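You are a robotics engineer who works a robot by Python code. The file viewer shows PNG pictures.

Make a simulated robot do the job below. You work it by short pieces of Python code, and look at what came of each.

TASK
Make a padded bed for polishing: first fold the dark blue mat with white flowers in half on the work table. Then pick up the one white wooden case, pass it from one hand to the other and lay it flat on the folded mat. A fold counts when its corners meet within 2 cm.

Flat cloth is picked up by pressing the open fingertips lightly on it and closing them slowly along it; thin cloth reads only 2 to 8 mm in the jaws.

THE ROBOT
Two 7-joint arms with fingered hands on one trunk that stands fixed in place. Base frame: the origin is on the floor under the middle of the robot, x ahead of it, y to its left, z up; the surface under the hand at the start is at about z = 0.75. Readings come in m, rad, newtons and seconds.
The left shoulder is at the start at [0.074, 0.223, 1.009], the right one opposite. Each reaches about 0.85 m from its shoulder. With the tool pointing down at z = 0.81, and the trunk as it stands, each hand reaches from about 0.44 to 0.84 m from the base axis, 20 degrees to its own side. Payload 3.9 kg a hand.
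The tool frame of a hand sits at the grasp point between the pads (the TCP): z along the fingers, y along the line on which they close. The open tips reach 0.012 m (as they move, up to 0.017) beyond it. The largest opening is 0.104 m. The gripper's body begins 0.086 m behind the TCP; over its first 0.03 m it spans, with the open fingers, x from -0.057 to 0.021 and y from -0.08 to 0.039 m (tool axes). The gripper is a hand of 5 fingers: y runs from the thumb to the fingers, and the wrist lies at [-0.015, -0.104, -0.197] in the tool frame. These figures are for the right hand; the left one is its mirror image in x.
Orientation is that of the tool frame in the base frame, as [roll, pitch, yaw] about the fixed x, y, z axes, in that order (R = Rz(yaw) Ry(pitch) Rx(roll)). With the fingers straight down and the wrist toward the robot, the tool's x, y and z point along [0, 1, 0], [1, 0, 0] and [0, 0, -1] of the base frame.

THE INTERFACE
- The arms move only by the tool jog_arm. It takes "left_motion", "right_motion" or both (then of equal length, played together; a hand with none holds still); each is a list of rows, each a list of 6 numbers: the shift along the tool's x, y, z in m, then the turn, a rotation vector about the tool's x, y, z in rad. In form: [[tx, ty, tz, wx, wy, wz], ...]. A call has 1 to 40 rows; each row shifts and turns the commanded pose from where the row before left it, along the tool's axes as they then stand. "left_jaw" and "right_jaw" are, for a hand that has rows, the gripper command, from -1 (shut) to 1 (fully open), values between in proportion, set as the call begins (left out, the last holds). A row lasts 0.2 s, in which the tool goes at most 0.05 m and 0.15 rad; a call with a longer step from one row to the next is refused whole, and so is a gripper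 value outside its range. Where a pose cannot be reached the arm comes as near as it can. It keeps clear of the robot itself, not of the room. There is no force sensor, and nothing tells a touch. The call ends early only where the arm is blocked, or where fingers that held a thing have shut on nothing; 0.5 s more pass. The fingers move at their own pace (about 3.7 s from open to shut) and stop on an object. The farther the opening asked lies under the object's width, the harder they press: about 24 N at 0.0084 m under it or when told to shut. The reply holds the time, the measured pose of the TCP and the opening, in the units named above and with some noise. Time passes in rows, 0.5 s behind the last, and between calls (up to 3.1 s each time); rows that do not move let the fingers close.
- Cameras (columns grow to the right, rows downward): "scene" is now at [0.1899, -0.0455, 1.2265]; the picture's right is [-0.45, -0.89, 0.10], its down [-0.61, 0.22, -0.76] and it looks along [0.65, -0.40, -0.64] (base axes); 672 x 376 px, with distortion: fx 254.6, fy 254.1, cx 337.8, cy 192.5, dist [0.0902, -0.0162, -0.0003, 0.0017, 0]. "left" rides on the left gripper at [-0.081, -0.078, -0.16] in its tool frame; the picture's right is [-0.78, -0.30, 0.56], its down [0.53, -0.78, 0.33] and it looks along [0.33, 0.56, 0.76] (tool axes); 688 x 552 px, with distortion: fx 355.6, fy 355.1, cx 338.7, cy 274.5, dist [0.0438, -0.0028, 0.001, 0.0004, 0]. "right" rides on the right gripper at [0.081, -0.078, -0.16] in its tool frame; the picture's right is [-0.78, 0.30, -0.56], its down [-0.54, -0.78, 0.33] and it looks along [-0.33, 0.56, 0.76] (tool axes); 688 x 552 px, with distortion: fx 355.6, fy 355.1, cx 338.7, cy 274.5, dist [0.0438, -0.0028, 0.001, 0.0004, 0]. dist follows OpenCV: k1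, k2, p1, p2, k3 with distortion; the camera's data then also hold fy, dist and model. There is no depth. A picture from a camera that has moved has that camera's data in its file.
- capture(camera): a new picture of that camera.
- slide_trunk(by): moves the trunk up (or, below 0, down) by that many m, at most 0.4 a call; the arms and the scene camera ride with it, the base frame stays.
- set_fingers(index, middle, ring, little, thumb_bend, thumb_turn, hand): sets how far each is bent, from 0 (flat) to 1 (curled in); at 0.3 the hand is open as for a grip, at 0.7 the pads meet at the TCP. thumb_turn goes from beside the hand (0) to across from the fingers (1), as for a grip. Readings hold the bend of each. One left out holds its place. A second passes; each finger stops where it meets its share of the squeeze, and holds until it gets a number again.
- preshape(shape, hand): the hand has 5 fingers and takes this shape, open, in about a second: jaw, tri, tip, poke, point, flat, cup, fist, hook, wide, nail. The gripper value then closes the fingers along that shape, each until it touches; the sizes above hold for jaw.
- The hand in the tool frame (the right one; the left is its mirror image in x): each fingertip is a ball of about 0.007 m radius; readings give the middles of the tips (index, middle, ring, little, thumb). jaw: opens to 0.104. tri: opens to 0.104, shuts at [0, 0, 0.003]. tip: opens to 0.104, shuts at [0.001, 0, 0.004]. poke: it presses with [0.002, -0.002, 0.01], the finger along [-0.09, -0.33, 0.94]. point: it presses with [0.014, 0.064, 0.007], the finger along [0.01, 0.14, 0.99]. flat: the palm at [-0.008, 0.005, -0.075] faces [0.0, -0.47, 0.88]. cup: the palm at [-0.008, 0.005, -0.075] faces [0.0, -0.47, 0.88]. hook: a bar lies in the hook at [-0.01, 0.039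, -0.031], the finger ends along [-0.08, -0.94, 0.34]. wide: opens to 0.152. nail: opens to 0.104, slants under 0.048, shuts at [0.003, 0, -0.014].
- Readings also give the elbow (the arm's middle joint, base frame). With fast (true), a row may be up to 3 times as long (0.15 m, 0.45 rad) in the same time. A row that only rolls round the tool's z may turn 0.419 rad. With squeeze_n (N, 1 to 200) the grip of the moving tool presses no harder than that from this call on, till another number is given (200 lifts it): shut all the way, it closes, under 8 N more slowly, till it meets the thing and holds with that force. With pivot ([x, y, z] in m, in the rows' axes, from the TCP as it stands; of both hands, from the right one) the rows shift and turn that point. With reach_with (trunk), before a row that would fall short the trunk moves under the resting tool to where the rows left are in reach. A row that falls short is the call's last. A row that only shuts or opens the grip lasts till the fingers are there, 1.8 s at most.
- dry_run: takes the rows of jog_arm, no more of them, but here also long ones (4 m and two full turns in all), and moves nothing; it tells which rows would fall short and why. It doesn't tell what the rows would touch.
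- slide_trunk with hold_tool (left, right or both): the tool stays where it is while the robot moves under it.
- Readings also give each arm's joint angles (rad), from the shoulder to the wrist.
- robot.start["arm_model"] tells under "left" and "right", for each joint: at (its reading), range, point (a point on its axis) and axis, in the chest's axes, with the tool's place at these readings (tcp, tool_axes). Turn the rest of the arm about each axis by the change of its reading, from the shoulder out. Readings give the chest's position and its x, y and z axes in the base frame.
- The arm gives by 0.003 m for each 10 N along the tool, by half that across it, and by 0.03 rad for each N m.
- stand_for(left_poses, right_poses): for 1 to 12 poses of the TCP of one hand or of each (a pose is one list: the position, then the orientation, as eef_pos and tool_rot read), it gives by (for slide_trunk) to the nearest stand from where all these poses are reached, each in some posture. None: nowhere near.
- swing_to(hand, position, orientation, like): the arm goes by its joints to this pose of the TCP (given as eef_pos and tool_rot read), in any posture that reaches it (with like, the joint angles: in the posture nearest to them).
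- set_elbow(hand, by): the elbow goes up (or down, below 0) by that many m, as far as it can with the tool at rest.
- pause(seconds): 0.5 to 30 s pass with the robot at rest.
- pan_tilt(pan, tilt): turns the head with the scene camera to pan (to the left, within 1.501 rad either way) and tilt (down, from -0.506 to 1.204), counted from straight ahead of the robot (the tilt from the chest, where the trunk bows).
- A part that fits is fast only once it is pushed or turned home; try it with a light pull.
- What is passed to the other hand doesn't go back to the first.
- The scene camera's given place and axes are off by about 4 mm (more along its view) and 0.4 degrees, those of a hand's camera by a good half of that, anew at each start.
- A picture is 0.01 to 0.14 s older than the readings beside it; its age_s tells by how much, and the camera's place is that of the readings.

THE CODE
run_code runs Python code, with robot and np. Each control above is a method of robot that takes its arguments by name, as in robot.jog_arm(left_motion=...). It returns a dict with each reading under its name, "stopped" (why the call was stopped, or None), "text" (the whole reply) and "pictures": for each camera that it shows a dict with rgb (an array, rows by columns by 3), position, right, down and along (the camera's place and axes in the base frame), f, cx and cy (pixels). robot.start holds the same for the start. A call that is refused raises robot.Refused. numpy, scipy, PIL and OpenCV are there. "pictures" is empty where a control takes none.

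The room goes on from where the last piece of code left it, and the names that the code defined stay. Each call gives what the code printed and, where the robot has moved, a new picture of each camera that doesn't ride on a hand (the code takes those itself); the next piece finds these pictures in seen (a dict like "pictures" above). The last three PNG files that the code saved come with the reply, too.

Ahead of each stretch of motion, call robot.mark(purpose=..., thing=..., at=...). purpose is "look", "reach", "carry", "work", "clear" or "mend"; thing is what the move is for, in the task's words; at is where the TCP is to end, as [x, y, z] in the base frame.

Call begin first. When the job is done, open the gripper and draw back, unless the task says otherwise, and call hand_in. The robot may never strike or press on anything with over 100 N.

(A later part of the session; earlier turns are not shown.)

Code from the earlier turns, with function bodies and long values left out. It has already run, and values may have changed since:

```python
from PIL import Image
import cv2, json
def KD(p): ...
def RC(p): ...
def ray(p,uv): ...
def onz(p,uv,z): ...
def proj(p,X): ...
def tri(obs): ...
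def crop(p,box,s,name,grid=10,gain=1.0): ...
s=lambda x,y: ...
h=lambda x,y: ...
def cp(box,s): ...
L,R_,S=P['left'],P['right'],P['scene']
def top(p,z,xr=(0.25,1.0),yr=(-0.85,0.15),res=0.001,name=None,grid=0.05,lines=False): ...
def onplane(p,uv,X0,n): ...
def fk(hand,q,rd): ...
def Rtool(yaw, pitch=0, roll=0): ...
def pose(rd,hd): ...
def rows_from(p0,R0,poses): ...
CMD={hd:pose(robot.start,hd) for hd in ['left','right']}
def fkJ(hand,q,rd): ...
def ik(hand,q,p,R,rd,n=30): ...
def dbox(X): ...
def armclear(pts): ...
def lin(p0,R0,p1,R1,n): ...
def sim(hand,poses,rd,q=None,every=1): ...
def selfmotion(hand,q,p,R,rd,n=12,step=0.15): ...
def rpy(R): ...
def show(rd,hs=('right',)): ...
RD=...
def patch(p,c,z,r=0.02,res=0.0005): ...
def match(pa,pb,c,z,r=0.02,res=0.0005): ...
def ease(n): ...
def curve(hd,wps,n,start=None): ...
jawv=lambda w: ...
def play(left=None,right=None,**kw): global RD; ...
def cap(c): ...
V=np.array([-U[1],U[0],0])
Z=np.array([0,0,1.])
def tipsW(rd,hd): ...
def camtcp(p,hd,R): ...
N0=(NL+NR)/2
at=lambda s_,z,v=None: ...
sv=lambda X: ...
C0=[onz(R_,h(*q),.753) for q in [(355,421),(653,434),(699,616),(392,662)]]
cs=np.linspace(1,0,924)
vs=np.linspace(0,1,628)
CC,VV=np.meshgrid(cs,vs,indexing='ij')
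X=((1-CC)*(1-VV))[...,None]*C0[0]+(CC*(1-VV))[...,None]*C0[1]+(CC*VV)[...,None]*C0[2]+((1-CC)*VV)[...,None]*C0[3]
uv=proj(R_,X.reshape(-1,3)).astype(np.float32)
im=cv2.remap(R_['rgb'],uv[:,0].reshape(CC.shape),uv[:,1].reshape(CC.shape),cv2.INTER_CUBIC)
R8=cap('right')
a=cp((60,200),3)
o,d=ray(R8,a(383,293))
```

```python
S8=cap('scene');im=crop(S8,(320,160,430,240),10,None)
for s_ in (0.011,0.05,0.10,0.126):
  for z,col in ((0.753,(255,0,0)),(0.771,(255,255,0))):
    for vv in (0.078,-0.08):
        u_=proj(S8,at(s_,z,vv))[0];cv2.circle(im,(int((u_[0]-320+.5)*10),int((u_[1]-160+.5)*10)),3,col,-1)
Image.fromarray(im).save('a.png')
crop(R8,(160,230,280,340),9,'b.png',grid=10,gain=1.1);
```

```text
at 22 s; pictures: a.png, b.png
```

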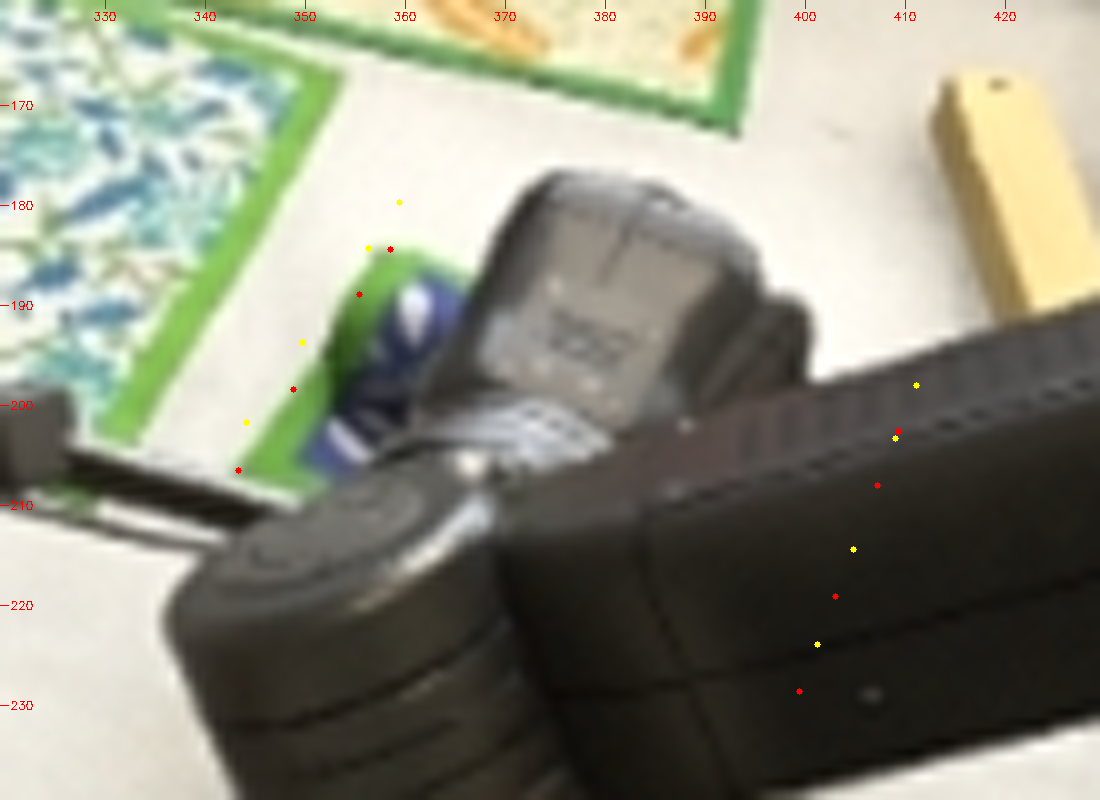

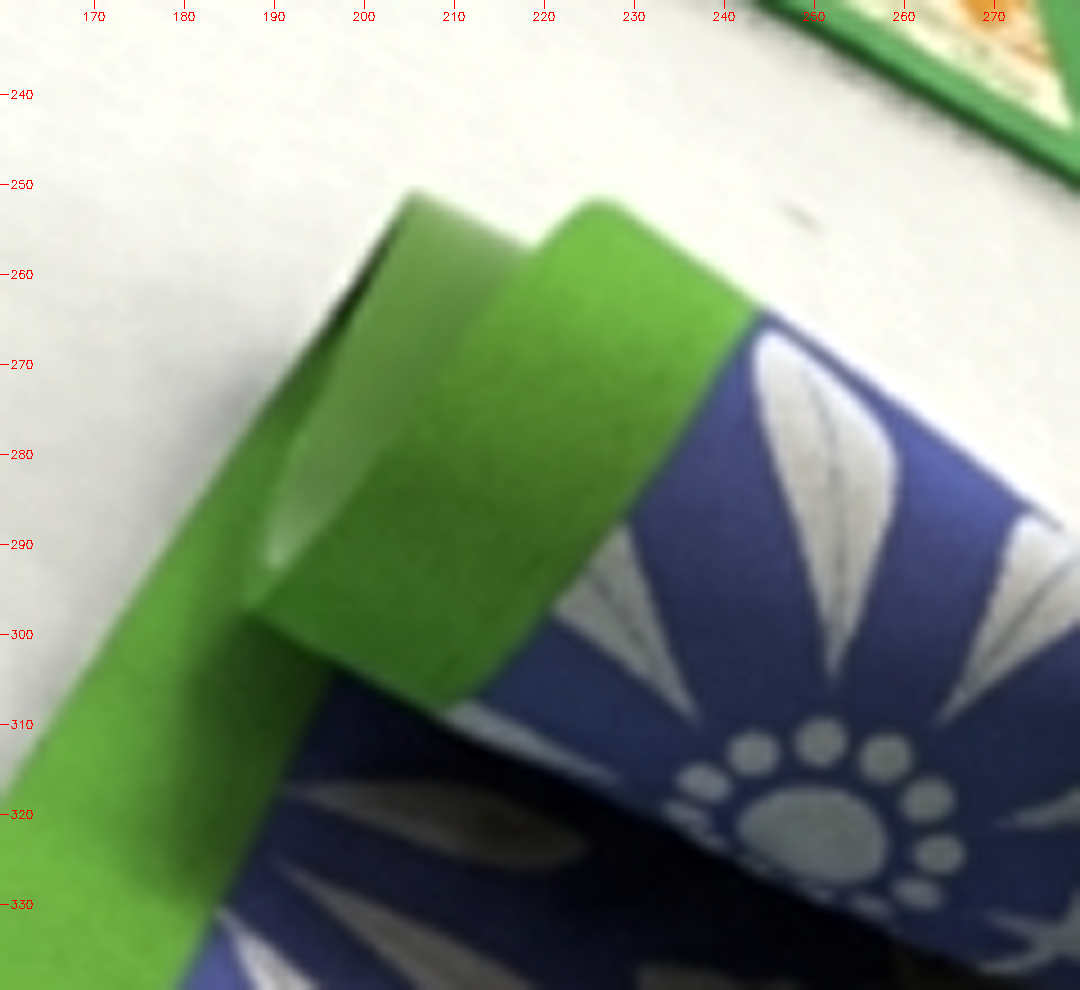

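```python
RF=Rtool(-53,40)
robot.mark(purpose='work',thing='dark blue mat with white flowers',at=at(0.075,0.789).tolist())
play(right=curve('right',[(at(0.063,0.794,0.0),RF),(at(0.075,0.789,0.0),RF)],5))
R9=cap('right');crop(R9,(60,200,480,520),3,'a.png',grid=50,gain=1.4);
```

```text
t 23.1 stopped None chest [0.0372, -0.0019, 1.0195]
right [ 0.5912 -0.4316  0.7897] err [-0.0004 -0.0007  0.0007] rerr [0.002 0.004 0.   ] w 0.0001 bend [0.66, 0.71, 0.72, 0.72, 0.73, 1.0]
  q [1.99, 0.894, -2.286, 1.873, -2.834, 1.693, -0.939] elb [0.2885, -0.469, 1.0409] clr 0.109
  tips [[0.0053, 0.0102, 0.0051], [-0.0121, 0.0035, 0.0029], [-0.0273, -0.0002, 0.0002], [-0.0432, 0.0027, -0.0123], [0.0024, -0.0018, 0.0011]]
head pan, tilt: [-0.482, 0.499]
at 23 s; pictures: scene, a.png
```

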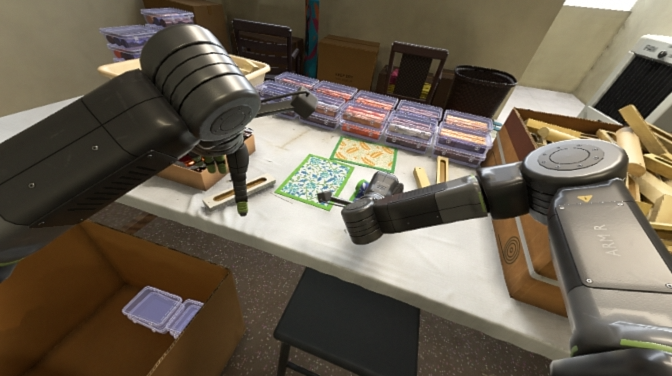

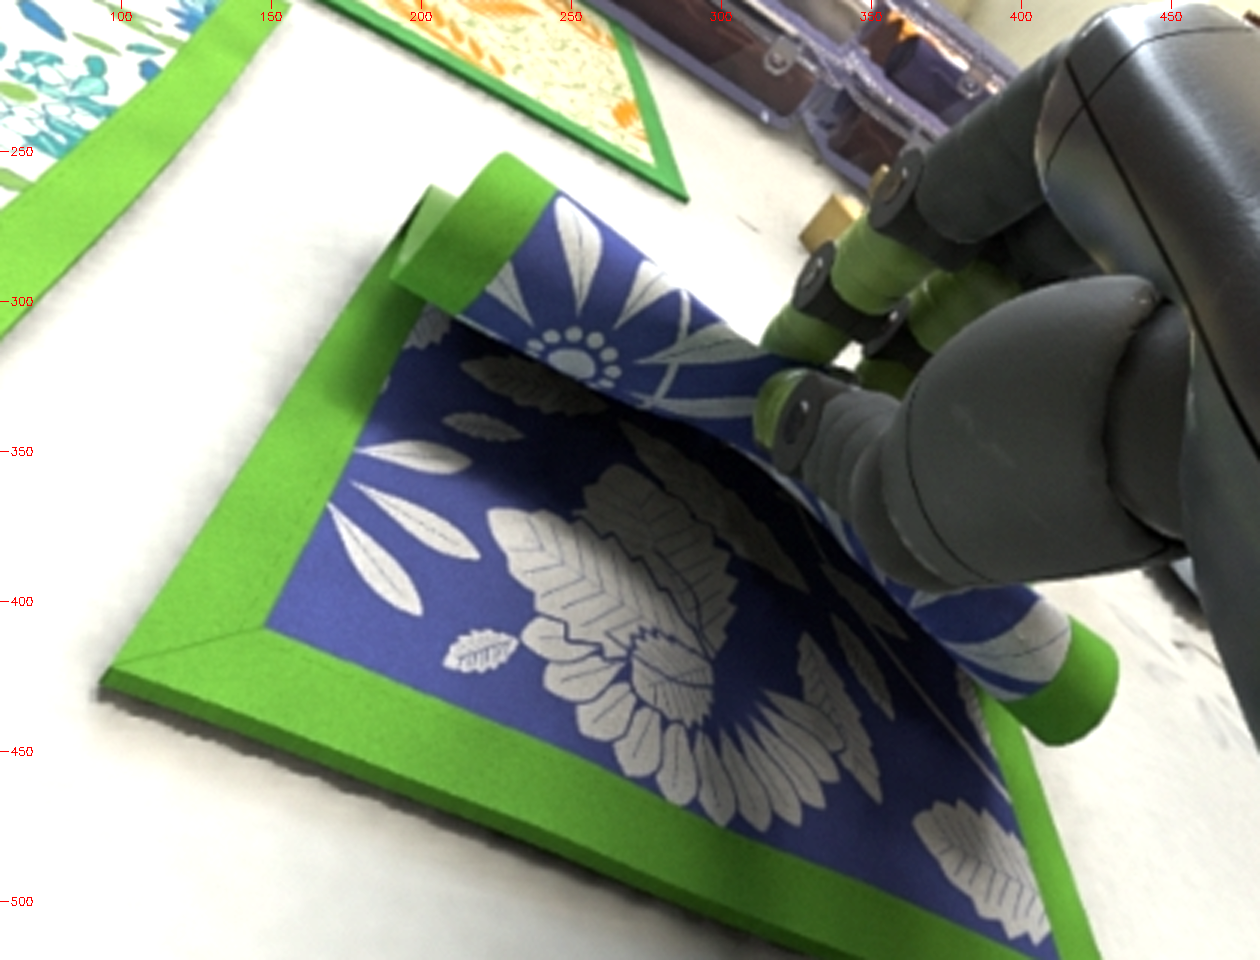

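```python
print(sv(onz(R9,a(108,667),.753)))
o,d=ray(R9,a(430,185));print([sv(o+d*t) for t in (0.21,0.22,0.23,0.24)])
for q in [(1000,705),(1055,745),(1100,720),(1118,670)]: print(q,sv(onplane(R9,a(*q),N0-0.078*V,V)))
robot.mark(purpose='clear',thing='dark blue mat with white flowers',at=at(0.072,0.797,0).tolist())
play(right=[(at(0.075-0.003*f,0.789+0.008*f,0.0),RF) for f in [0,0,0,0.1,0.3,0.55,0.8,1]],right_jaw=jawv(0.05))
R10=cap('right');crop(R10,(40,180,480,552),3,'a.png',grid=50,gain=1.3);
```

```text
[0.0122 0.0786 0.753 ]
[array([0.1071, 0.077 , 0.7759]), array([0.1163, 0.0767, 0.7718]), array([0.1254, 0.0763, 0.7677]), array([0.1345, 0.076 , 0.7637])]
(1000, 705) [ 0.08  -0.078  0.752]
(1055, 745) [ 0.0629 -0.078   0.7612]
(1100, 720) [ 0.0597 -0.078   0.7727]
(1118, 670) [ 0.065  -0.078   0.7809]
t 26.1 stopped None chest [0.0372, -0.0019, 1.0195]
right [ 0.5904 -0.4286  0.7978] err [ 0.0006 -0.0001  0.0008] rerr [0.003 0.002 0.002] w 0.0486 bend [0.5, 0.51, 0.51, 0.51, 0.52, 1.0]
  q [2.007, 0.899, -2.281, 1.894, -2.827, 1.707, -0.951] elb [0.2877, -0.4677, 1.046] clr 0.110
  tips [[0.0065, 0.0316, 0.0039], [-0.0113, 0.0316, 0.0041], [-0.027, 0.0321, -0.0001], [-0.0431, 0.0347, -0.0121], [-0.0002, -0.0326, 0.0032]]
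head pan, tilt: [-0.482, 0.499]
at 26 s; pictures: scene, a.png
```

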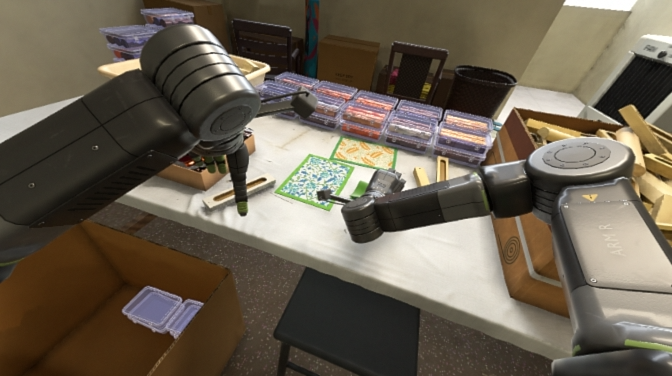

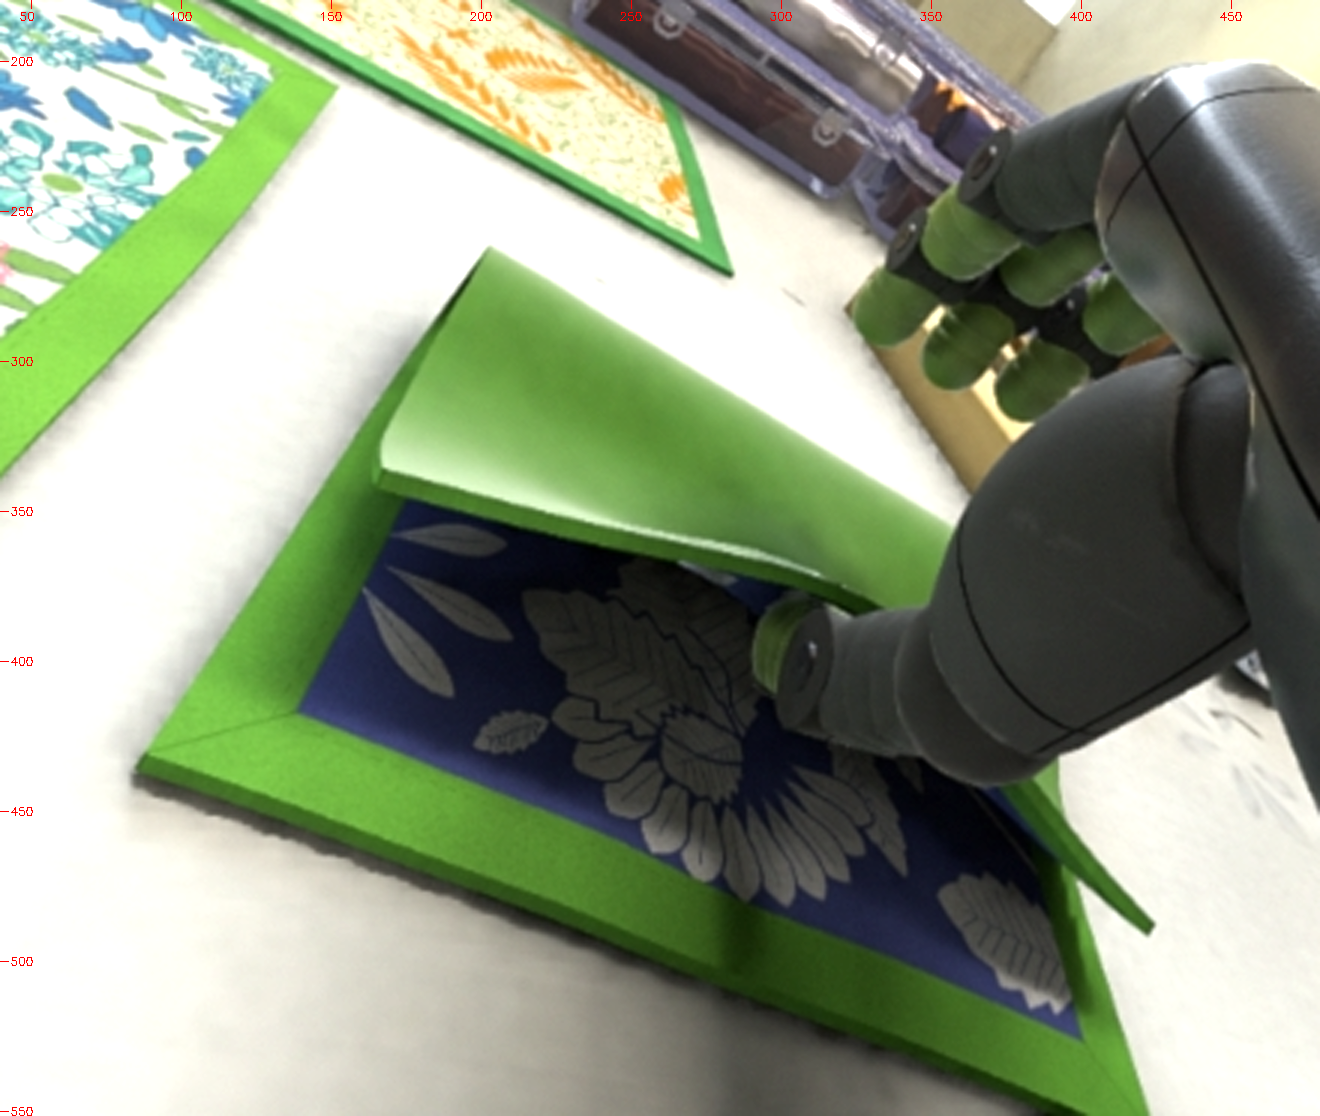

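```python
ps=curve('right',[(at(0.03,0.797,0),Rtool(-53,37)),(at(0.008,0.806,0),Rtool(-53,30))],8)
sim('right',ps,RD,every=4)
print(robot.dry_run(right_motion=rows_from(*CMD['right'],ps))['text'][:60])
robot.mark(purpose='clear',thing='dark blue mat with white flowers',at=at(0.008,0.806,0).tolist())
play(right=ps)
R11=cap('right');crop(R11,(40,150,480,522),3,'a.png',grid=50,gain=1.1);
```

```text
[ 0.587 -0.425  0.797] [ 2.    0.89 -2.28  1.89 -2.83  1.71 -0.95] e0.000 elb [ 0.29  -0.468  1.043] wr [ 0.451 -0.269  0.881] clr 0.111
[ 0.563 -0.394  0.797] [ 2.    0.88 -2.25  2.   -2.75  1.8  -0.93] e0.000 elb [ 0.292 -0.465  1.045] wr [ 0.429 -0.242  0.893] clr 0.115
[ 0.55  -0.378  0.806] [ 2.05  0.91 -2.19  2.05 -2.63  1.78 -0.98] e0.000 elb [ 0.284 -0.471  1.054] wr [ 0.425 -0.236  0.925] clr 0.116
every row is in reach
right fingertips at the last pose, as 
t 28.5 stopped None chest [0.037, -0.0017, 1.0196]
right [ 0.5513 -0.377   0.8076] err [0.0009 0.0011 0.0016] rerr [ 0.004  0.005 -0.002] w 0.0486 bend [0.5, 0.51, 0.51, 0.5, 0.52, 1.0]
  q [2.049, 0.915, -2.176, 2.061, -2.625, 1.784, -0.984] elb [0.2829, -0.4723, 1.0532] clr 0.116
  tips [[0.0065, 0.0316, 0.0039], [-0.0113, 0.0316, 0.0041], [-0.027, 0.0321, -0.0001], [-0.0431, 0.0347, -0.0121], [-0.0002, -0.0326, 0.0032]]
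head pan, tilt: [-0.482, 0.499]
at 29 s; pictures: scene, a.png
```

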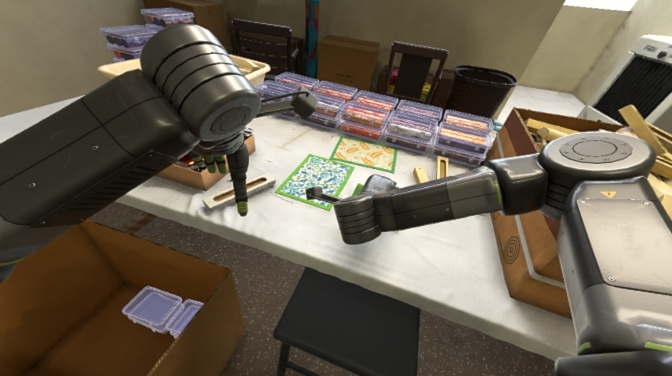

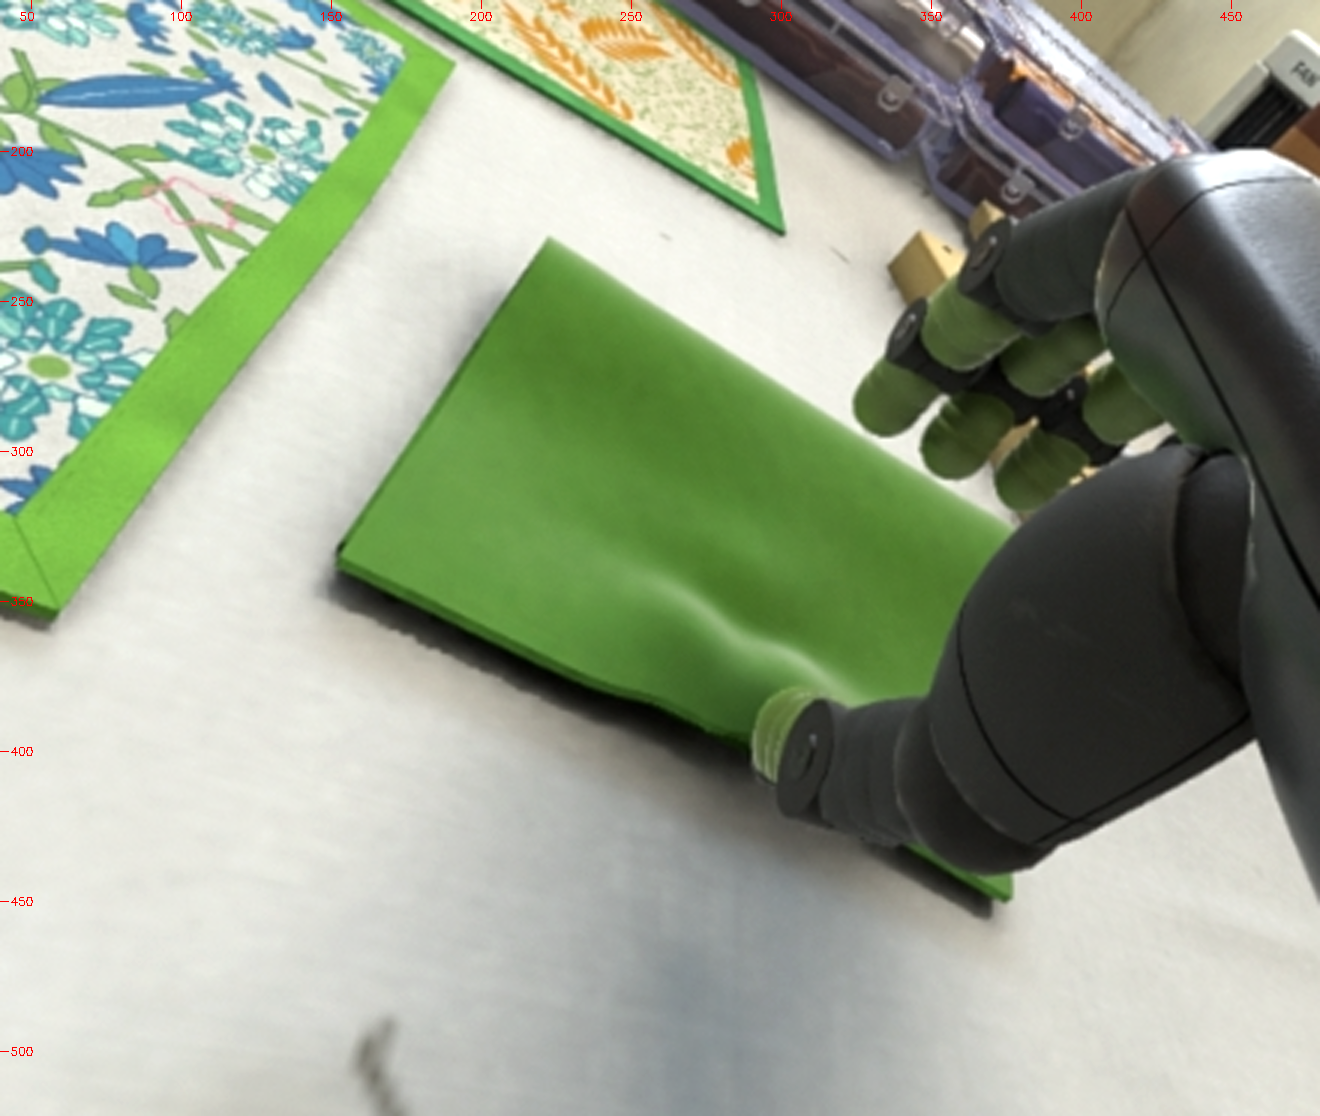

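```python
a=cp((40,150),3)
for z in (0.754,0.757,0.760):
    print(z,sv(onz(R11,a(341,556),z)),sv(onz(R11,a(1013,893),z)))
print(proj(R11,[at(0.0122,0.753,0.078),at(0.0102,0.753,-0.0808)])*3-np.array([120,450]))
o,d=ray(R11,a(548,238));print([sv(o+d*t) for t in (0.26,0.27,0.28,0.29)])
crop(R11,(130,300,230,380),8,'a.png',gain=1.6);crop(R11,(320,410,400,470),8,'b.png',gain=1.6);
```

```text
0.754 [0.01   0.0756 0.754 ] [ 0.0077 -0.0809  0.754 ]
0.757 [0.0071 0.0758 0.757 ] [ 0.0049 -0.0777  0.757 ]
0.76 [0.0042 0.0759 0.76  ] [ 0.0021 -0.0745  0.76  ]
[[ 329.6448  543.7795]
 [1007.271   883.5584]]
[array([0.0923, 0.0756, 0.7838]), array([0.1011, 0.0754, 0.779 ]), array([0.1099, 0.0751, 0.7743]), array([0.1187, 0.0749, 0.7695])]
at 29 s; pictures: a.png, b.png
```

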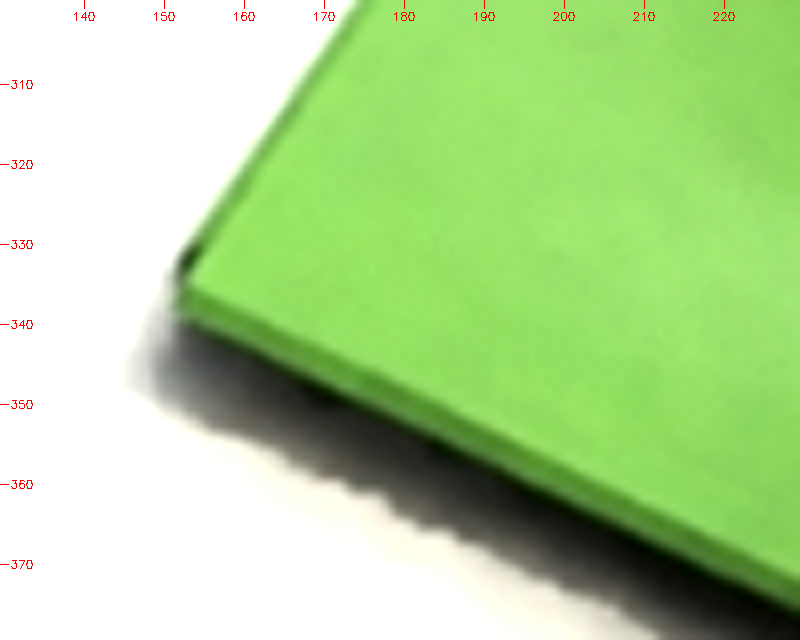

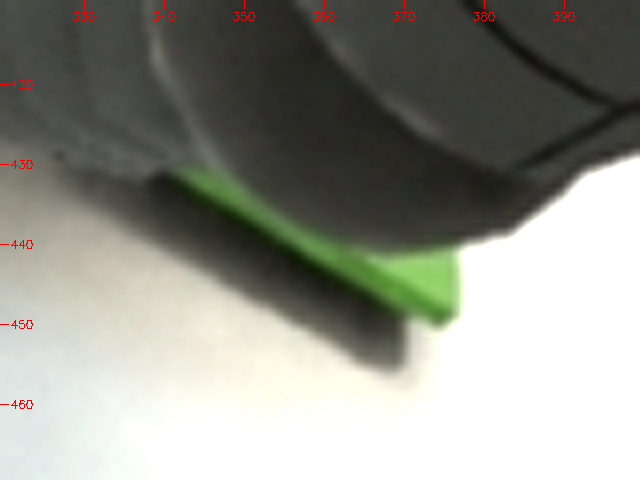

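```python
def axes(yaw):
    u=np.array([np.cos(np.radians(yaw)),np.sin(np.radians(yaw)),0]);return u,np.array([-u[1],u[0],0])
CC0=np.array([0.752,-0.0975,0.77]);CY=17.6
uc,vc=axes(CY)
pick=(CC0+0.055*vc,Rtool(CY,3,-20))
def camp(hd,p,R): return p+R@np.array([0.081 if hd=='right' else -0.081,-0.078,-0.16])
for HC,HY in [(np.array([0.60,-0.22,0.85]),-25)]:
    uh,vh=axes(HY)
    HL=(HC+0.055*vh,Rtool(HY,3,-20));HR=(HC-0.05*vh,Rtool(HY,-3,20))
    print('cam dist',np.linalg.norm(camp('left',*HL)-camp('right',*HR)))
    pre=(pick[0]+0.06*Z,pick[1])
    pl=lin(*CMD['left'],*pre,6)+lin(*pre,*pick,2)+lin(*pick,*pre,2)+lin(*pre,*HL,6)
    print('left');sim('left',pl,RD,every=2)
    preR=(HR[0]-0.07*HR[1][:,2]-0.03*vh,HR[1])
    place=(at(0.058,0.775,-0.05),Rtool(-53,-3,20))
    pr=lin(*CMD['right'],*preR,8)+lin(*preR,*HR,2)+lin(*HR,*place,8)
    print('right');sim('right',pr,RD,every=2)
    print(robot.dry_run(left_motion=rows_from(*CMD['left'],[pre,pick,pre,HL,HL]),right_motion=rows_from(*CMD['right'],[preR,preR,preR,preR,HR]))['text'])
    for rr in (15,10,5):
        H2=(HR[0],Rtool(HY,-3,rr));print(rr,np.linalg.norm(camp('left',*HL)-camp('right',*H2)))
        print(robot.dry_run(left_motion=rows_from(*CMD['left'],[pre,HL,HL]),right_motion=rows_from(*CMD['right'],[preR,preR,H2]))['text'][:300])
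```

```text
cam dist 0.06545889707334585
left
[ 0.584 -0.065  0.921] [ 1.67  0.03 -1.08  1.47  0.72 -1.81  1.19] e0.000 elb [0.401 0.217 0.981] wr [ 0.476 -0.045  1.115] clr 0.555
[ 0.645 -0.057  0.884] [ 1.6   0.05 -1.08  1.33  0.63 -1.6   1.23] e0.000 elb [0.398 0.223 0.958] wr [ 0.527 -0.026  1.072] clr 0.583
[ 0.705 -0.049  0.848] [ 1.55  0.03 -1.07  1.12  0.56 -1.38  1.26] e0.000 elb [0.395 0.217 0.942] wr [ 0.577 -0.009  1.027] clr 0.616
[ 0.735 -0.045  0.8  ] [ 1.49  0.   -1.08  0.97  0.51 -1.21  1.3 ] e0.000 elb [0.389 0.208 0.922] wr [ 0.602 -0.002  0.974] clr 0.633
[ 0.735 -0.045  0.8  ] [ 1.49  0.   -1.08  0.97  0.51 -1.21  1.3 ] e0.000 elb [0.389 0.208 0.922] wr [ 0.602 -0.002  0.974] clr 0.633
[ 0.717 -0.066  0.833] [ 1.52  0.01 -1.05  1.05  0.59 -1.24  1.2 ] e0.000 elb [0.392 0.211 0.933] wr [ 0.59  -0.007  1.008] clr 0.623
[ 0.679 -0.108  0.84 ] [ 1.51  0.01 -1.05  1.13  0.71 -1.21  1.02] e0.000 elb [0.391 0.21  0.929] wr [ 0.571 -0.019  1.014] clr 0.604
[ 0.642 -0.149  0.847] [ 1.51 -0.03 -1.04  1.15  0.84 -1.17  0.81] e0.000 elb [0.391 0.198 0.929] wr [ 0.559 -0.037  1.021] clr 0.575
[ 0.623 -0.17   0.85 ] [ 1.51 -0.05 -1.04  1.14  0.92 -1.16  0.7 ] e0.000 elb [0.39  0.189 0.931] wr [ 0.555 -0.048  1.025] clr 0.559
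right
[ 0.551 -0.37   0.82 ] [ 2.1   0.98 -2.15  2.09 -2.58  1.68 -1.06] e0.000 elb [ 0.265 -0.484  1.06 ] wr [ 0.42  -0.247  0.953] clr 0.112
[ 0.554 -0.355  0.847] [ 2.2   1.09 -2.08  2.11 -2.43  1.48 -1.24] e0.000 elb [ 0.232 -0.505  1.068] wr [ 0.417 -0.273  1.004] clr 0.113
[ 0.556 -0.339  0.875] [ 2.27  1.17 -2.01  2.07 -2.21  1.3  -1.45] e0.000 elb [ 0.206 -0.517  1.071] wr [ 0.42  -0.303  1.049] clr 0.118
[ 0.558 -0.323  0.902] [ 2.32  1.21 -1.95  1.97 -1.94  1.17 -1.69] e0.000 elb [ 0.193 -0.522  1.072] wr [ 0.431 -0.334  1.086] clr 0.123
[ 0.569 -0.29   0.883] [ 2.26  1.15 -1.96  1.93 -1.88  1.06 -1.7 ] e0.000 elb [ 0.212 -0.514  1.073] wr [ 0.449 -0.324  1.068] clr 0.120
[ 0.574 -0.288  0.841] [ 2.18  1.12 -2.    1.94 -2.01  1.02 -1.55] e0.000 elb [ 0.223 -0.51   1.064] wr [ 0.452 -0.315  1.026] clr 0.108
[ 0.565 -0.334  0.822] [ 2.17  1.22 -2.03  1.95 -2.08  1.03 -1.49] e0.000 elb [ 0.199 -0.523  1.051] wr [ 0.44  -0.345  1.007] clr 0.092
[ 0.556 -0.38   0.803] [ 2.15  1.3  -2.06  1.94 -2.15  1.03 -1.43] e0.000 elb [ 0.177 -0.533  1.039] wr [ 0.431 -0.376  0.989] clr 0.074
[ 0.546 -0.425  0.784] [ 2.12  1.36 -2.08  1.91 -2.2   1.03 -1.38] e0.000 elb [ 0.157 -0.539  1.03 ] wr [ 0.423 -0.406  0.97 ] clr 0.057
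[ 0.542 -0.448  0.775] [ 2.11  1.39 -2.09  1.89 -2.22  1.02 -1.36] e0.000 elb [ 0.149 -0.542  1.026] wr [ 0.42  -0.422  0.96 ] clr 0.050
every row is in reach
left fingertips at the last pose, as now bent (base frame): [[0.673, -0.199, 0.854], [0.681, -0.185, 0.847], [0.689, -0.17, 0.845], [0.694, -0.15, 0.858], [0.569, -0.144, 0.847]]
right fingertips at the last pose, as now bent (base frame): [[0.611, -0.273, 0.847], [0.604, -0.287, 0.841], [0.597, -0.302, 0.839], [0.592, -0.32, 0.845], [0.549, -0.251, 0.849]]
15 0.05061966017174039
every row is in reach
left fingertips at the last pose, as now bent (base frame): [[0.673, -0.199, 0.854], [0.681, -0.185, 0.847], [0.689, -0.17, 0.845], [0.694, -0.15, 0.858], [0.569, -0.144, 0.847]]
right fingertips at the last pose, as now bent (base frame): [[0.611, -0.273, 0.846], [0.604, -0.28
10 0.03657853554231084
every row is in reach
left fingertips at the last pose, as now bent (base frame): [[0.673, -0.199, 0.854], [0.681, -0.185, 0.847], [0.689, -0.17, 0.845], [0.694, -0.15, 0.858], [0.569, -0.144, 0.847]]
right fingertips at the last pose, as now bent (base frame): [[0.611, -0.273, 0.846], [0.603, -0.28
5 0.024921940736683454
every row is in reach
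left fingertips at the last pose, as now bent (base frame): [[0.673, -0.199, 0.854], [0.681, -0.185, 0.847], [0.689, -0.17, 0.845], [0.694, -0.15, 0.858], [0.569, -0.144, 0.847]]
right fingertips at the last pose, as now bent (base frame): [[0.61, -0.273, 0.845], [0.603, -0.288
at 29 s; pictures: scene
```

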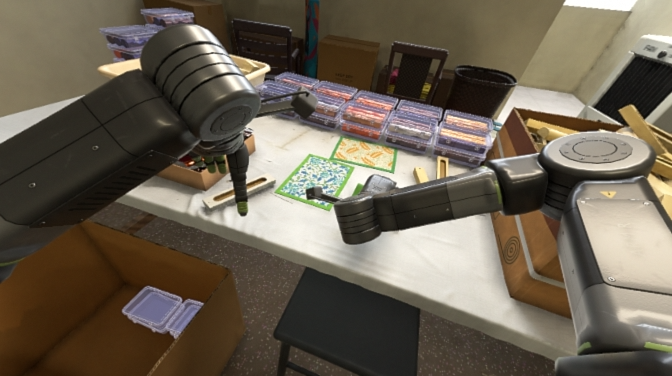

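```python
for yaw,rr,off in [(-53,18,0.045),(-53,15,0.045),(-48,15,0.045)]:
    place=(at(0.055,0.777,-off),Rtool(yaw,0,rr))
    q,e,pts=ik('right',[2.11,1.39,-2.09,1.89,-2.22,1.02,-1.36],*place,RD);print(yaw,rr,q.round(2),armclear(pts),pts[3:6].round(3))
    selfmotion('right',q,*place,RD,n=3,step=0.2)
for lr,rr,lo,ro in [(22,18,0.058,0.045),(24,15,0.06,0.047),(22,16,0.06,0.05)]:
    HL=(HC+lo*vh,Rtool(HY,6,-lr));HR=(HC-ro*vh,Rtool(HY,-2,rr))
    print(lr,rr,np.linalg.norm(camp('left',*HL)-camp('right',*HR)))
```

```text
-53 18 [ 2.11  1.36 -2.1   1.92 -2.29  1.08 -1.31] 0.053503683549751165 [[ 0.158 -0.539  1.028]
 [ 0.249 -0.508  1.006]
 [ 0.421 -0.405  0.96 ]]
1 [ 2.23  1.34 -2.24  1.92 -2.28  1.05 -1.28] elb [ 0.16  -0.538  1.038] clr 0.060
1 [ 2.35  1.31 -2.39  1.92 -2.27  1.02 -1.25] elb [ 0.163 -0.536  1.05 ] clr 0.068
-1 [ 1.98  1.37 -1.95  1.92 -2.3   1.1  -1.33] elb [ 0.156 -0.54   1.02 ] clr 0.048
-1 [ 1.85  1.38 -1.8   1.92 -2.31  1.12 -1.35] elb [ 0.155 -0.54   1.012] clr 0.043
-1 [ 1.72  1.39 -1.65  1.92 -2.32  1.14 -1.37] elb [ 0.154 -0.541  1.004] clr 0.039
-53 15 [ 2.11  1.33 -2.1   1.9  -2.27  1.13 -1.34] 0.05828076138756248 [[ 0.167 -0.536  1.032]
 [ 0.258 -0.504  1.01 ]
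 [ 0.429 -0.399  0.964]]
1 [ 2.24  1.31 -2.25  1.9  -2.25  1.1  -1.31] elb [ 0.17  -0.535  1.043] clr 0.066
1 [ 2.36  1.28 -2.4   1.9  -2.24  1.06 -1.27] elb [ 0.173 -0.532  1.056] clr 0.075
-1 [ 1.99  1.34 -1.95  1.9  -2.28  1.15 -1.36] elb [ 0.166 -0.537  1.022] clr 0.052
-1 [ 1.86  1.35 -1.8   1.9  -2.29  1.18 -1.38] elb [ 0.164 -0.538  1.013] clr 0.046
-1 [ 1.73  1.36 -1.65  1.9  -2.3   1.2  -1.41] elb [ 0.163 -0.538  1.004] clr 0.042
-48 15 [ 2.12  1.36 -2.1   1.89 -2.25  1.06 -1.44] 0.05473316055310338 [[ 0.159 -0.539  1.03 ]
 [ 0.251 -0.509  1.009]
 [ 0.425 -0.409  0.964]]
1 [ 2.24  1.34 -2.25  1.89 -2.24  1.03 -1.42] elb [ 0.162 -0.537  1.04 ] clr 0.062
1 [ 2.36  1.31 -2.4   1.89 -2.23  1.   -1.38] elb [ 0.164 -0.535  1.052] clr 0.070
-1 [ 1.99  1.37 -1.95  1.89 -2.26  1.08 -1.46] elb [ 0.158 -0.54   1.021] clr 0.049
-1 [ 1.86  1.38 -1.8   1.89 -2.27  1.11 -1.49] elb [ 0.156 -0.54   1.013] clr 0.044
-1 [ 1.73  1.38 -1.65  1.89 -2.27  1.13 -1.5 ] elb [ 0.155 -0.54   1.005] clr 0.040
22 18 0.06583064132999723
24 15 0.06645948939356587
22 16 0.0664233102282509
at 29 s; pictures: none, as the robot has not moved
```

```python
robot.mark(purpose='clear',thing='dark blue mat with white flowers',at=(CMD['right'][0]+0.055*Z).tolist())
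RD=robot.slide_trunk(by=0.055,hold_tool='left')
show(RD,('left','right'));print(RD['chest axes'],RD['text'][-200:])
R12=cap('right');crop(R12,(40,150,480,552),3,'a.png',grid=50,gain=1.1);
```

```text
t 30.1 stopped None chest [0.0119, -0.0012, 1.079]
left [ 0.5555 -0.0691  0.9375] err [ 0.0018  0.0002 -0.0012] rerr [ 0.002 -0.    -0.001] w 0.1036 bend [0.3, 0.3, 0.3, 0.3, 0.3, 0.97]
  q [1.545, 0.049, -1.164, 1.497, 0.723, -1.761, 1.189] elb [0.3715, 0.2178, 1.0304] clr 0.545
  tips [[-0.0056, 0.0577, 0.0026], [0.0106, 0.0596, 0.0039], [0.0283, 0.06, -0.0002], [0.0425, 0.0564, -0.0189], [-0.0007, -0.0591, 0.0026]]
right [ 0.5509 -0.3779  0.8593] err [0.0005 0.0002 0.0533] rerr [ 0.007  0.002 -0.003] w 0.0486 bend [0.5, 0.51, 0.51, 0.5, 0.52, 1.0]
  q [1.735, 0.93, -1.911, 1.955, -2.733, 1.791, -1.129] elb [0.2576, -0.4727, 1.0755] clr 0.128
  tips [[0.0065, 0.0316, 0.0039], [-0.0113, 0.0316, 0.0041], [-0.027, 0.0321, -0.0001], [-0.0431, 0.0347, -0.0121], [-0.0002, -0.0326, 0.0032]]
[[0.9903, 0.0002, -0.1387], [0.0, 1.0, 0.0018], [0.1387, -0.0018, 0.9903]]  travel left (down, up): [-0.196, 0.195]
chest position: [0.0119, -0.0012, 1.079]
chest axes: [[0.9903, 0.0002, -0.1387], [0.0, 1.0, 0.0018], [0.1387, -0.0018, 0.9903]]
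head pan, tilt: [-0.482, 0.499]
at 30 s; pictures: scene, a.png
```

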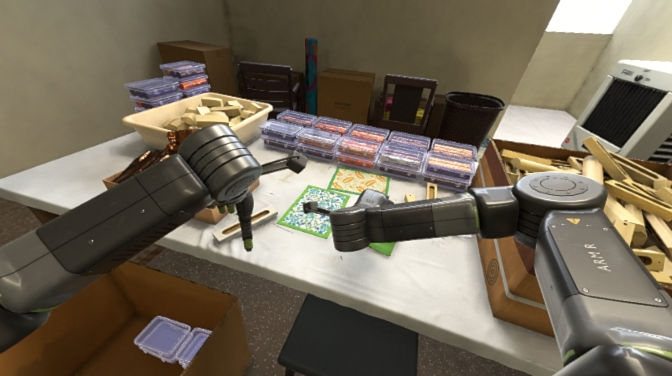

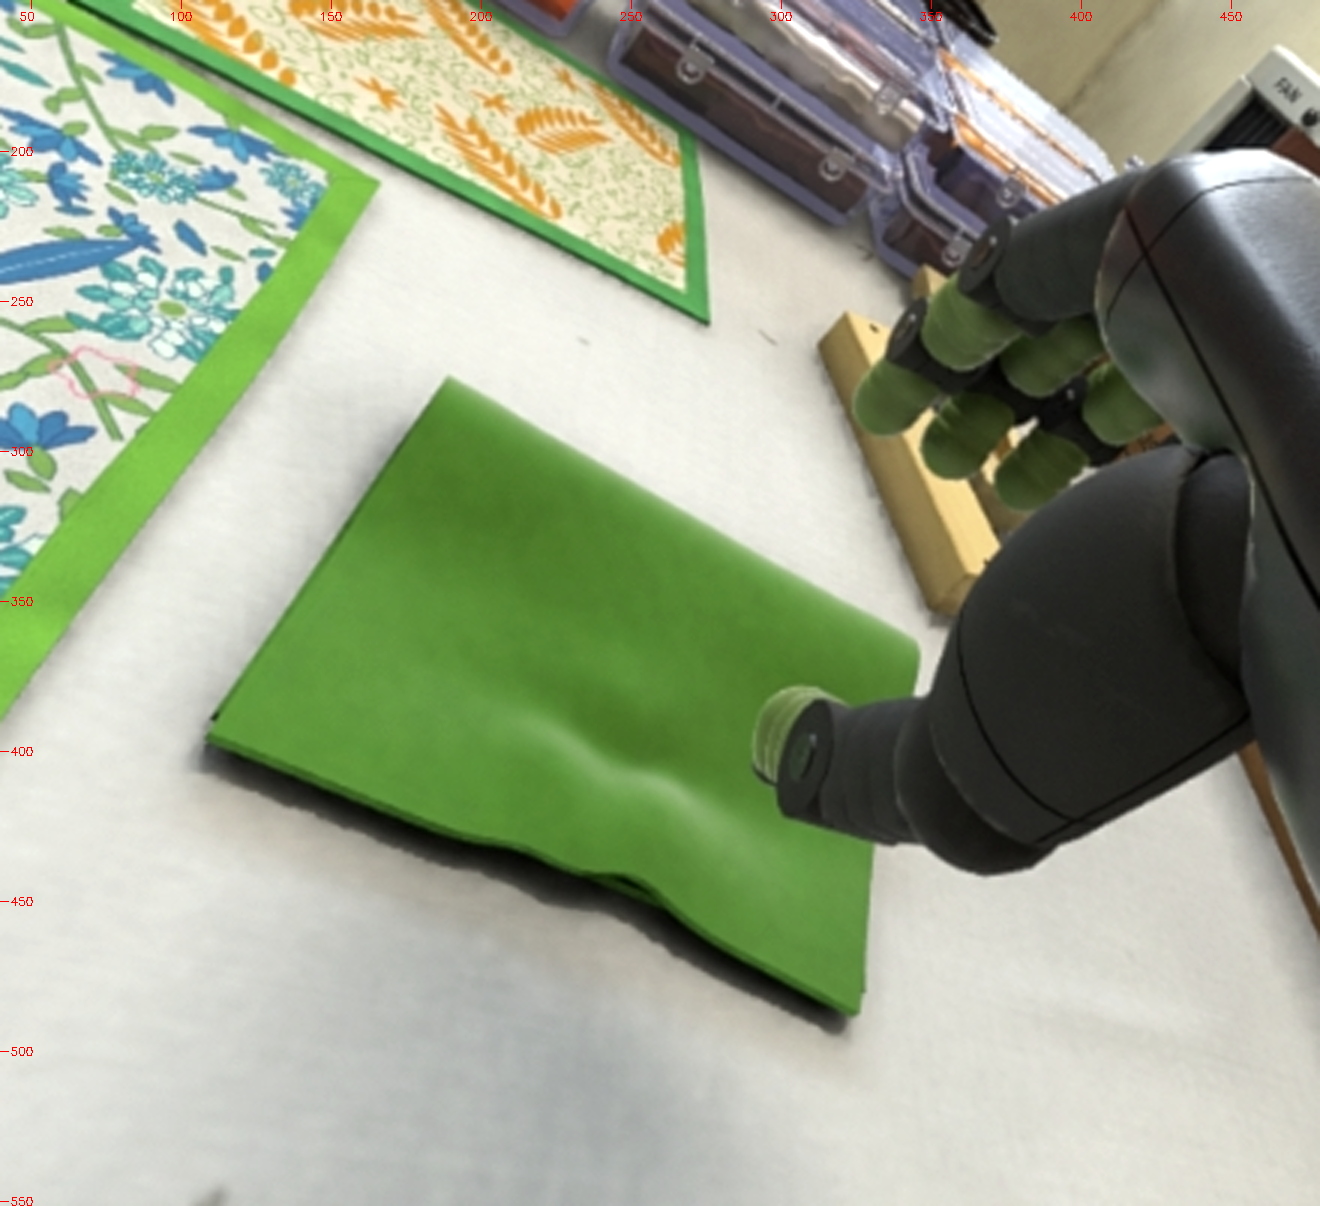

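```python
a=cp((40,150),3)
print(sv(tri([(R11,a(341,556)),(R12,a(212,727))])[0]),sv(tri([(R11,a(1013,893)),(R12,a(861,1009))])[0]),sv(tri([(R11,a(548,238)),(R12,a(447,376))])[0]))
print(sv(onz(R12,a(210,718),.753)),sv(onz(R12,a(865,992),.753)),sv(onz(R12,a(447,376),.768)),sv(onz(R12,a(918,642),.768)))
CMD['right']=(pose(RD,'right')[0],CMD['right'][1])
LO=0.059;RO=0.047
RLp=lambda y:Rtool(y,5,-22)
RRp=lambda y:Rtool(y,-1,18)
pick=(CC0+LO*vc,RLp(CY));pre=(pick[0]+0.065*Z-0.008*uc,pick[1])
HC,HY=np.array([0.60,-0.21,0.86]),-22
uh,vh=axes(HY)
HL=(HC+LO*vh,RLp(HY));HR=(HC-RO*vh,RRp(HY))
print('cam dist',np.linalg.norm(camp('left',*HL)-camp('right',*HR)))
pl=lin(*CMD['left'],*pre,6)+lin(*pre,*pick,3)+lin(*pick,*pre,2)+lin(*pre,*HL,6)
print('left');sim('left',pl,RD,every=2)
preR=(HR[0]-0.05*HR[1][:,2]-0.04*vh,HR[1])
place=(at(0.055,0.777,-RO),RRp(-53))
pr=lin(*CMD['right'],*preR,8)+lin(*preR,*HR,2)+lin(*HR,*place,8)
print('right');sim('right',pr,RD,every=2)
print(robot.dry_run(left_motion=rows_from(*CMD['left'],[pre,pick,pre,HL,HL,HL]),right_motion=rows_from(*CMD['right'],[preR,preR,preR,preR,HR,place]))['text'])
```

```text
[0.0047 0.0762 0.7595] [-0.0022 -0.0697  0.7645] [0.1072 0.0756 0.7758]
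[0.0108 0.0776 0.753 ] [ 0.0099 -0.08    0.753 ] [0.1175 0.0758 0.768 ] [ 0.1182 -0.0907  0.768 ]
cam dist 0.06626498436044732
left
[ 0.583 -0.065  0.921] [ 1.51  0.06 -1.17  1.43  0.67 -1.66  1.21] e0.000 elb [0.373 0.225 1.017] wr [ 0.473 -0.043  1.115] clr 0.555
[ 0.64  -0.056  0.887] [ 1.44  0.07 -1.16  1.28  0.58 -1.44  1.25] e0.000 elb [0.368 0.229 0.995] wr [ 0.519 -0.023  1.072] clr 0.582
[ 0.698 -0.048  0.852] [ 1.39  0.04 -1.14  1.05  0.51 -1.2   1.3 ] e0.000 elb [0.364 0.219 0.98 ] wr [ 0.564 -0.004  1.026] clr 0.613
[ 0.729 -0.043  0.813] [ 1.35 -0.01 -1.13  0.86  0.47 -1.02  1.33] e0.000 elb [0.359 0.203 0.968] wr [0.589 0.005 0.981] clr 0.631
[ 0.734 -0.041  0.77 ] [ 1.31 -0.05 -1.15  0.74  0.44 -0.9   1.33] e0.000 elb [0.353 0.19  0.955] wr [0.594 0.006 0.937] clr 0.634
[ 0.727 -0.044  0.835] [ 1.38  0.   -1.12  0.9   0.49 -1.07  1.33] e0.000 elb [0.362 0.206 0.976] wr [0.586 0.004 1.002] clr 0.630
[ 0.692 -0.081  0.843] [ 1.36  0.03 -1.12  1.03  0.6  -1.04  1.15] e0.000 elb [0.361 0.217 0.97 ] wr [ 0.566 -0.003  1.011] clr 0.614
[ 0.657 -0.118  0.852] [ 1.36  0.03 -1.12  1.1   0.75 -1.01  0.95] e0.000 elb [0.36  0.216 0.969] wr [ 0.552 -0.013  1.019] clr 0.596
[ 0.622 -0.155  0.86 ] [ 1.37 -0.   -1.12  1.1   0.91 -0.98  0.73] e0.000 elb [0.361 0.206 0.972] wr [ 0.544 -0.029  1.027] clr 0.570
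right
[ 0.552 -0.369  0.865] [ 1.76  0.97 -1.89  1.98 -2.69  1.69 -1.18] e0.000 elb [ 0.249 -0.482  1.078] wr [ 0.42  -0.246  0.997] clr 0.129
[ 0.555 -0.351  0.877] [ 1.81  1.06 -1.83  2.01 -2.56  1.49 -1.31] e0.000 elb [ 0.226 -0.498  1.087] wr [ 0.416 -0.269  1.033] clr 0.133
[ 0.558 -0.333  0.889] [ 1.84  1.12 -1.78  1.99 -2.37  1.28 -1.48] e0.000 elb [ 0.207 -0.509  1.092] wr [ 0.42  -0.296  1.062] clr 0.138
[ 0.561 -0.314  0.902] [ 1.87  1.16 -1.74  1.92 -2.13  1.11 -1.69] e0.000 elb [ 0.197 -0.514  1.095] wr [ 0.432 -0.323  1.084] clr 0.142
[ 0.572 -0.279  0.884] [ 1.83  1.09 -1.74  1.85 -2.07  1.01 -1.72] e0.000 elb [ 0.217 -0.503  1.091] wr [ 0.45  -0.311  1.068] clr 0.138
[ 0.577 -0.277  0.85 ] [ 1.76  1.06 -1.77  1.84 -2.18  1.   -1.58] e0.000 elb [ 0.227 -0.497  1.08 ] wr [ 0.453 -0.301  1.034] clr 0.127
[ 0.567 -0.325  0.829] [ 1.73  1.14 -1.79  1.85 -2.25  1.01 -1.48] e0.000 elb [ 0.205 -0.511  1.073] wr [ 0.441 -0.332  1.014] clr 0.113
[ 0.557 -0.373  0.808] [ 1.69  1.21 -1.81  1.83 -2.32  1.   -1.4 ] e0.000 elb [ 0.184 -0.521  1.067] wr [ 0.432 -0.362  0.993] clr 0.098
[ 0.547 -0.42   0.787] [ 1.65  1.26 -1.82  1.8  -2.36  0.99 -1.31] e0.000 elb [ 0.168 -0.528  1.062] wr [ 0.424 -0.393  0.972] clr 0.081
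[ 0.542 -0.444  0.777] [ 1.63  1.28 -1.83  1.77 -2.38  0.98 -1.27] e0.000 elb [ 0.162 -0.53   1.06 ] wr [ 0.421 -0.409  0.962] clr 0.074
every row is in reach
left fingertips at the last pose, as now bent (base frame): [[0.673, -0.181, 0.866], [0.68, -0.168, 0.859], [0.688, -0.152, 0.857], [0.692, -0.131, 0.868], [0.567, -0.132, 0.855]]
right fingertips at the last pose, as now bent (base frame): [[0.567, -0.466, 0.776], [0.554, -0.475, 0.771], [0.541, -0.485, 0.77], [0.527, -0.499, 0.777], [0.523, -0.417, 0.777]]
at 30 s; pictures: scene
```

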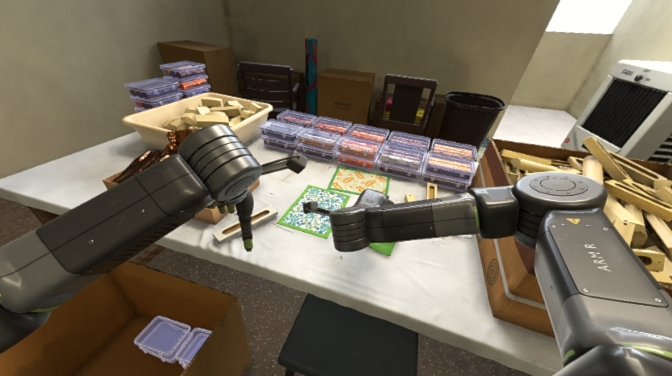

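```python
preR=(HR[0]-0.06*HR[1][:,2]-0.03*vh,HR[1])
robot.mark(purpose='reach',thing='white wooden case',at=pick[0].tolist())
play(left=curve('left',[(pre[0]+np.array([-0.04,-0.005,0.04]),Rtool(14,4,-18)),pre],13),right=curve('right',[preR],13),left_jaw=jawv(0.056),right_jaw=jawv(0.062))
L1=cap('left');crop(L1,(0,0,688,552),2,'a.png',grid=50)
S13=cap('scene');crop(S13,(150,120,450,290),4,'b.png',grid=20)
R13=cap('right');crop(R13,(0,0,688,552),2,'c.png',grid=50);
```

```text
t 34.1 stopped None chest [0.0109, -0.0022, 1.0795]
left [ 0.7262 -0.0406  0.8378] err [-0.0003  0.0031  0.0028] rerr [ 0.001 -0.001  0.003] w 0.0556 bend [0.48, 0.49, 0.49, 0.48, 0.49, 1.0]
  q [1.37, 0.023, -1.105, 0.942, 0.482, -1.087, 1.318] elb [0.363, 0.2127, 0.9744] clr 0.633
  tips [[-0.0065, 0.0349, 0.0043], [0.0108, 0.035, 0.0042], [0.0273, 0.0346, 0.0005], [0.0427, 0.0383, -0.0116], [0.0003, -0.0351, 0.0027]]
right [ 0.565  -0.2982  0.9195] err [-0.0001  0.0008  0.0024] rerr [-0.003  0.004  0.003] w 0.0618 bend [0.46, 0.46, 0.47, 0.46, 0.47, 1.0]
  q [1.927, 1.147, -1.742, 1.874, -1.976, 1.061, -1.798] elb [0.1987, -0.5137, 1.1047] clr 0.152
  tips [[0.0052, 0.038, 0.0044], [-0.0114, 0.0381, 0.0038], [-0.0273, 0.038, -0.0004], [-0.0417, 0.0397, -0.013], [-0.0003, -0.0389, 0.0029]]
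head pan, tilt: [-0.482, 0.499]
at 34 s; pictures: scene, a.png, b.png, c.png
```

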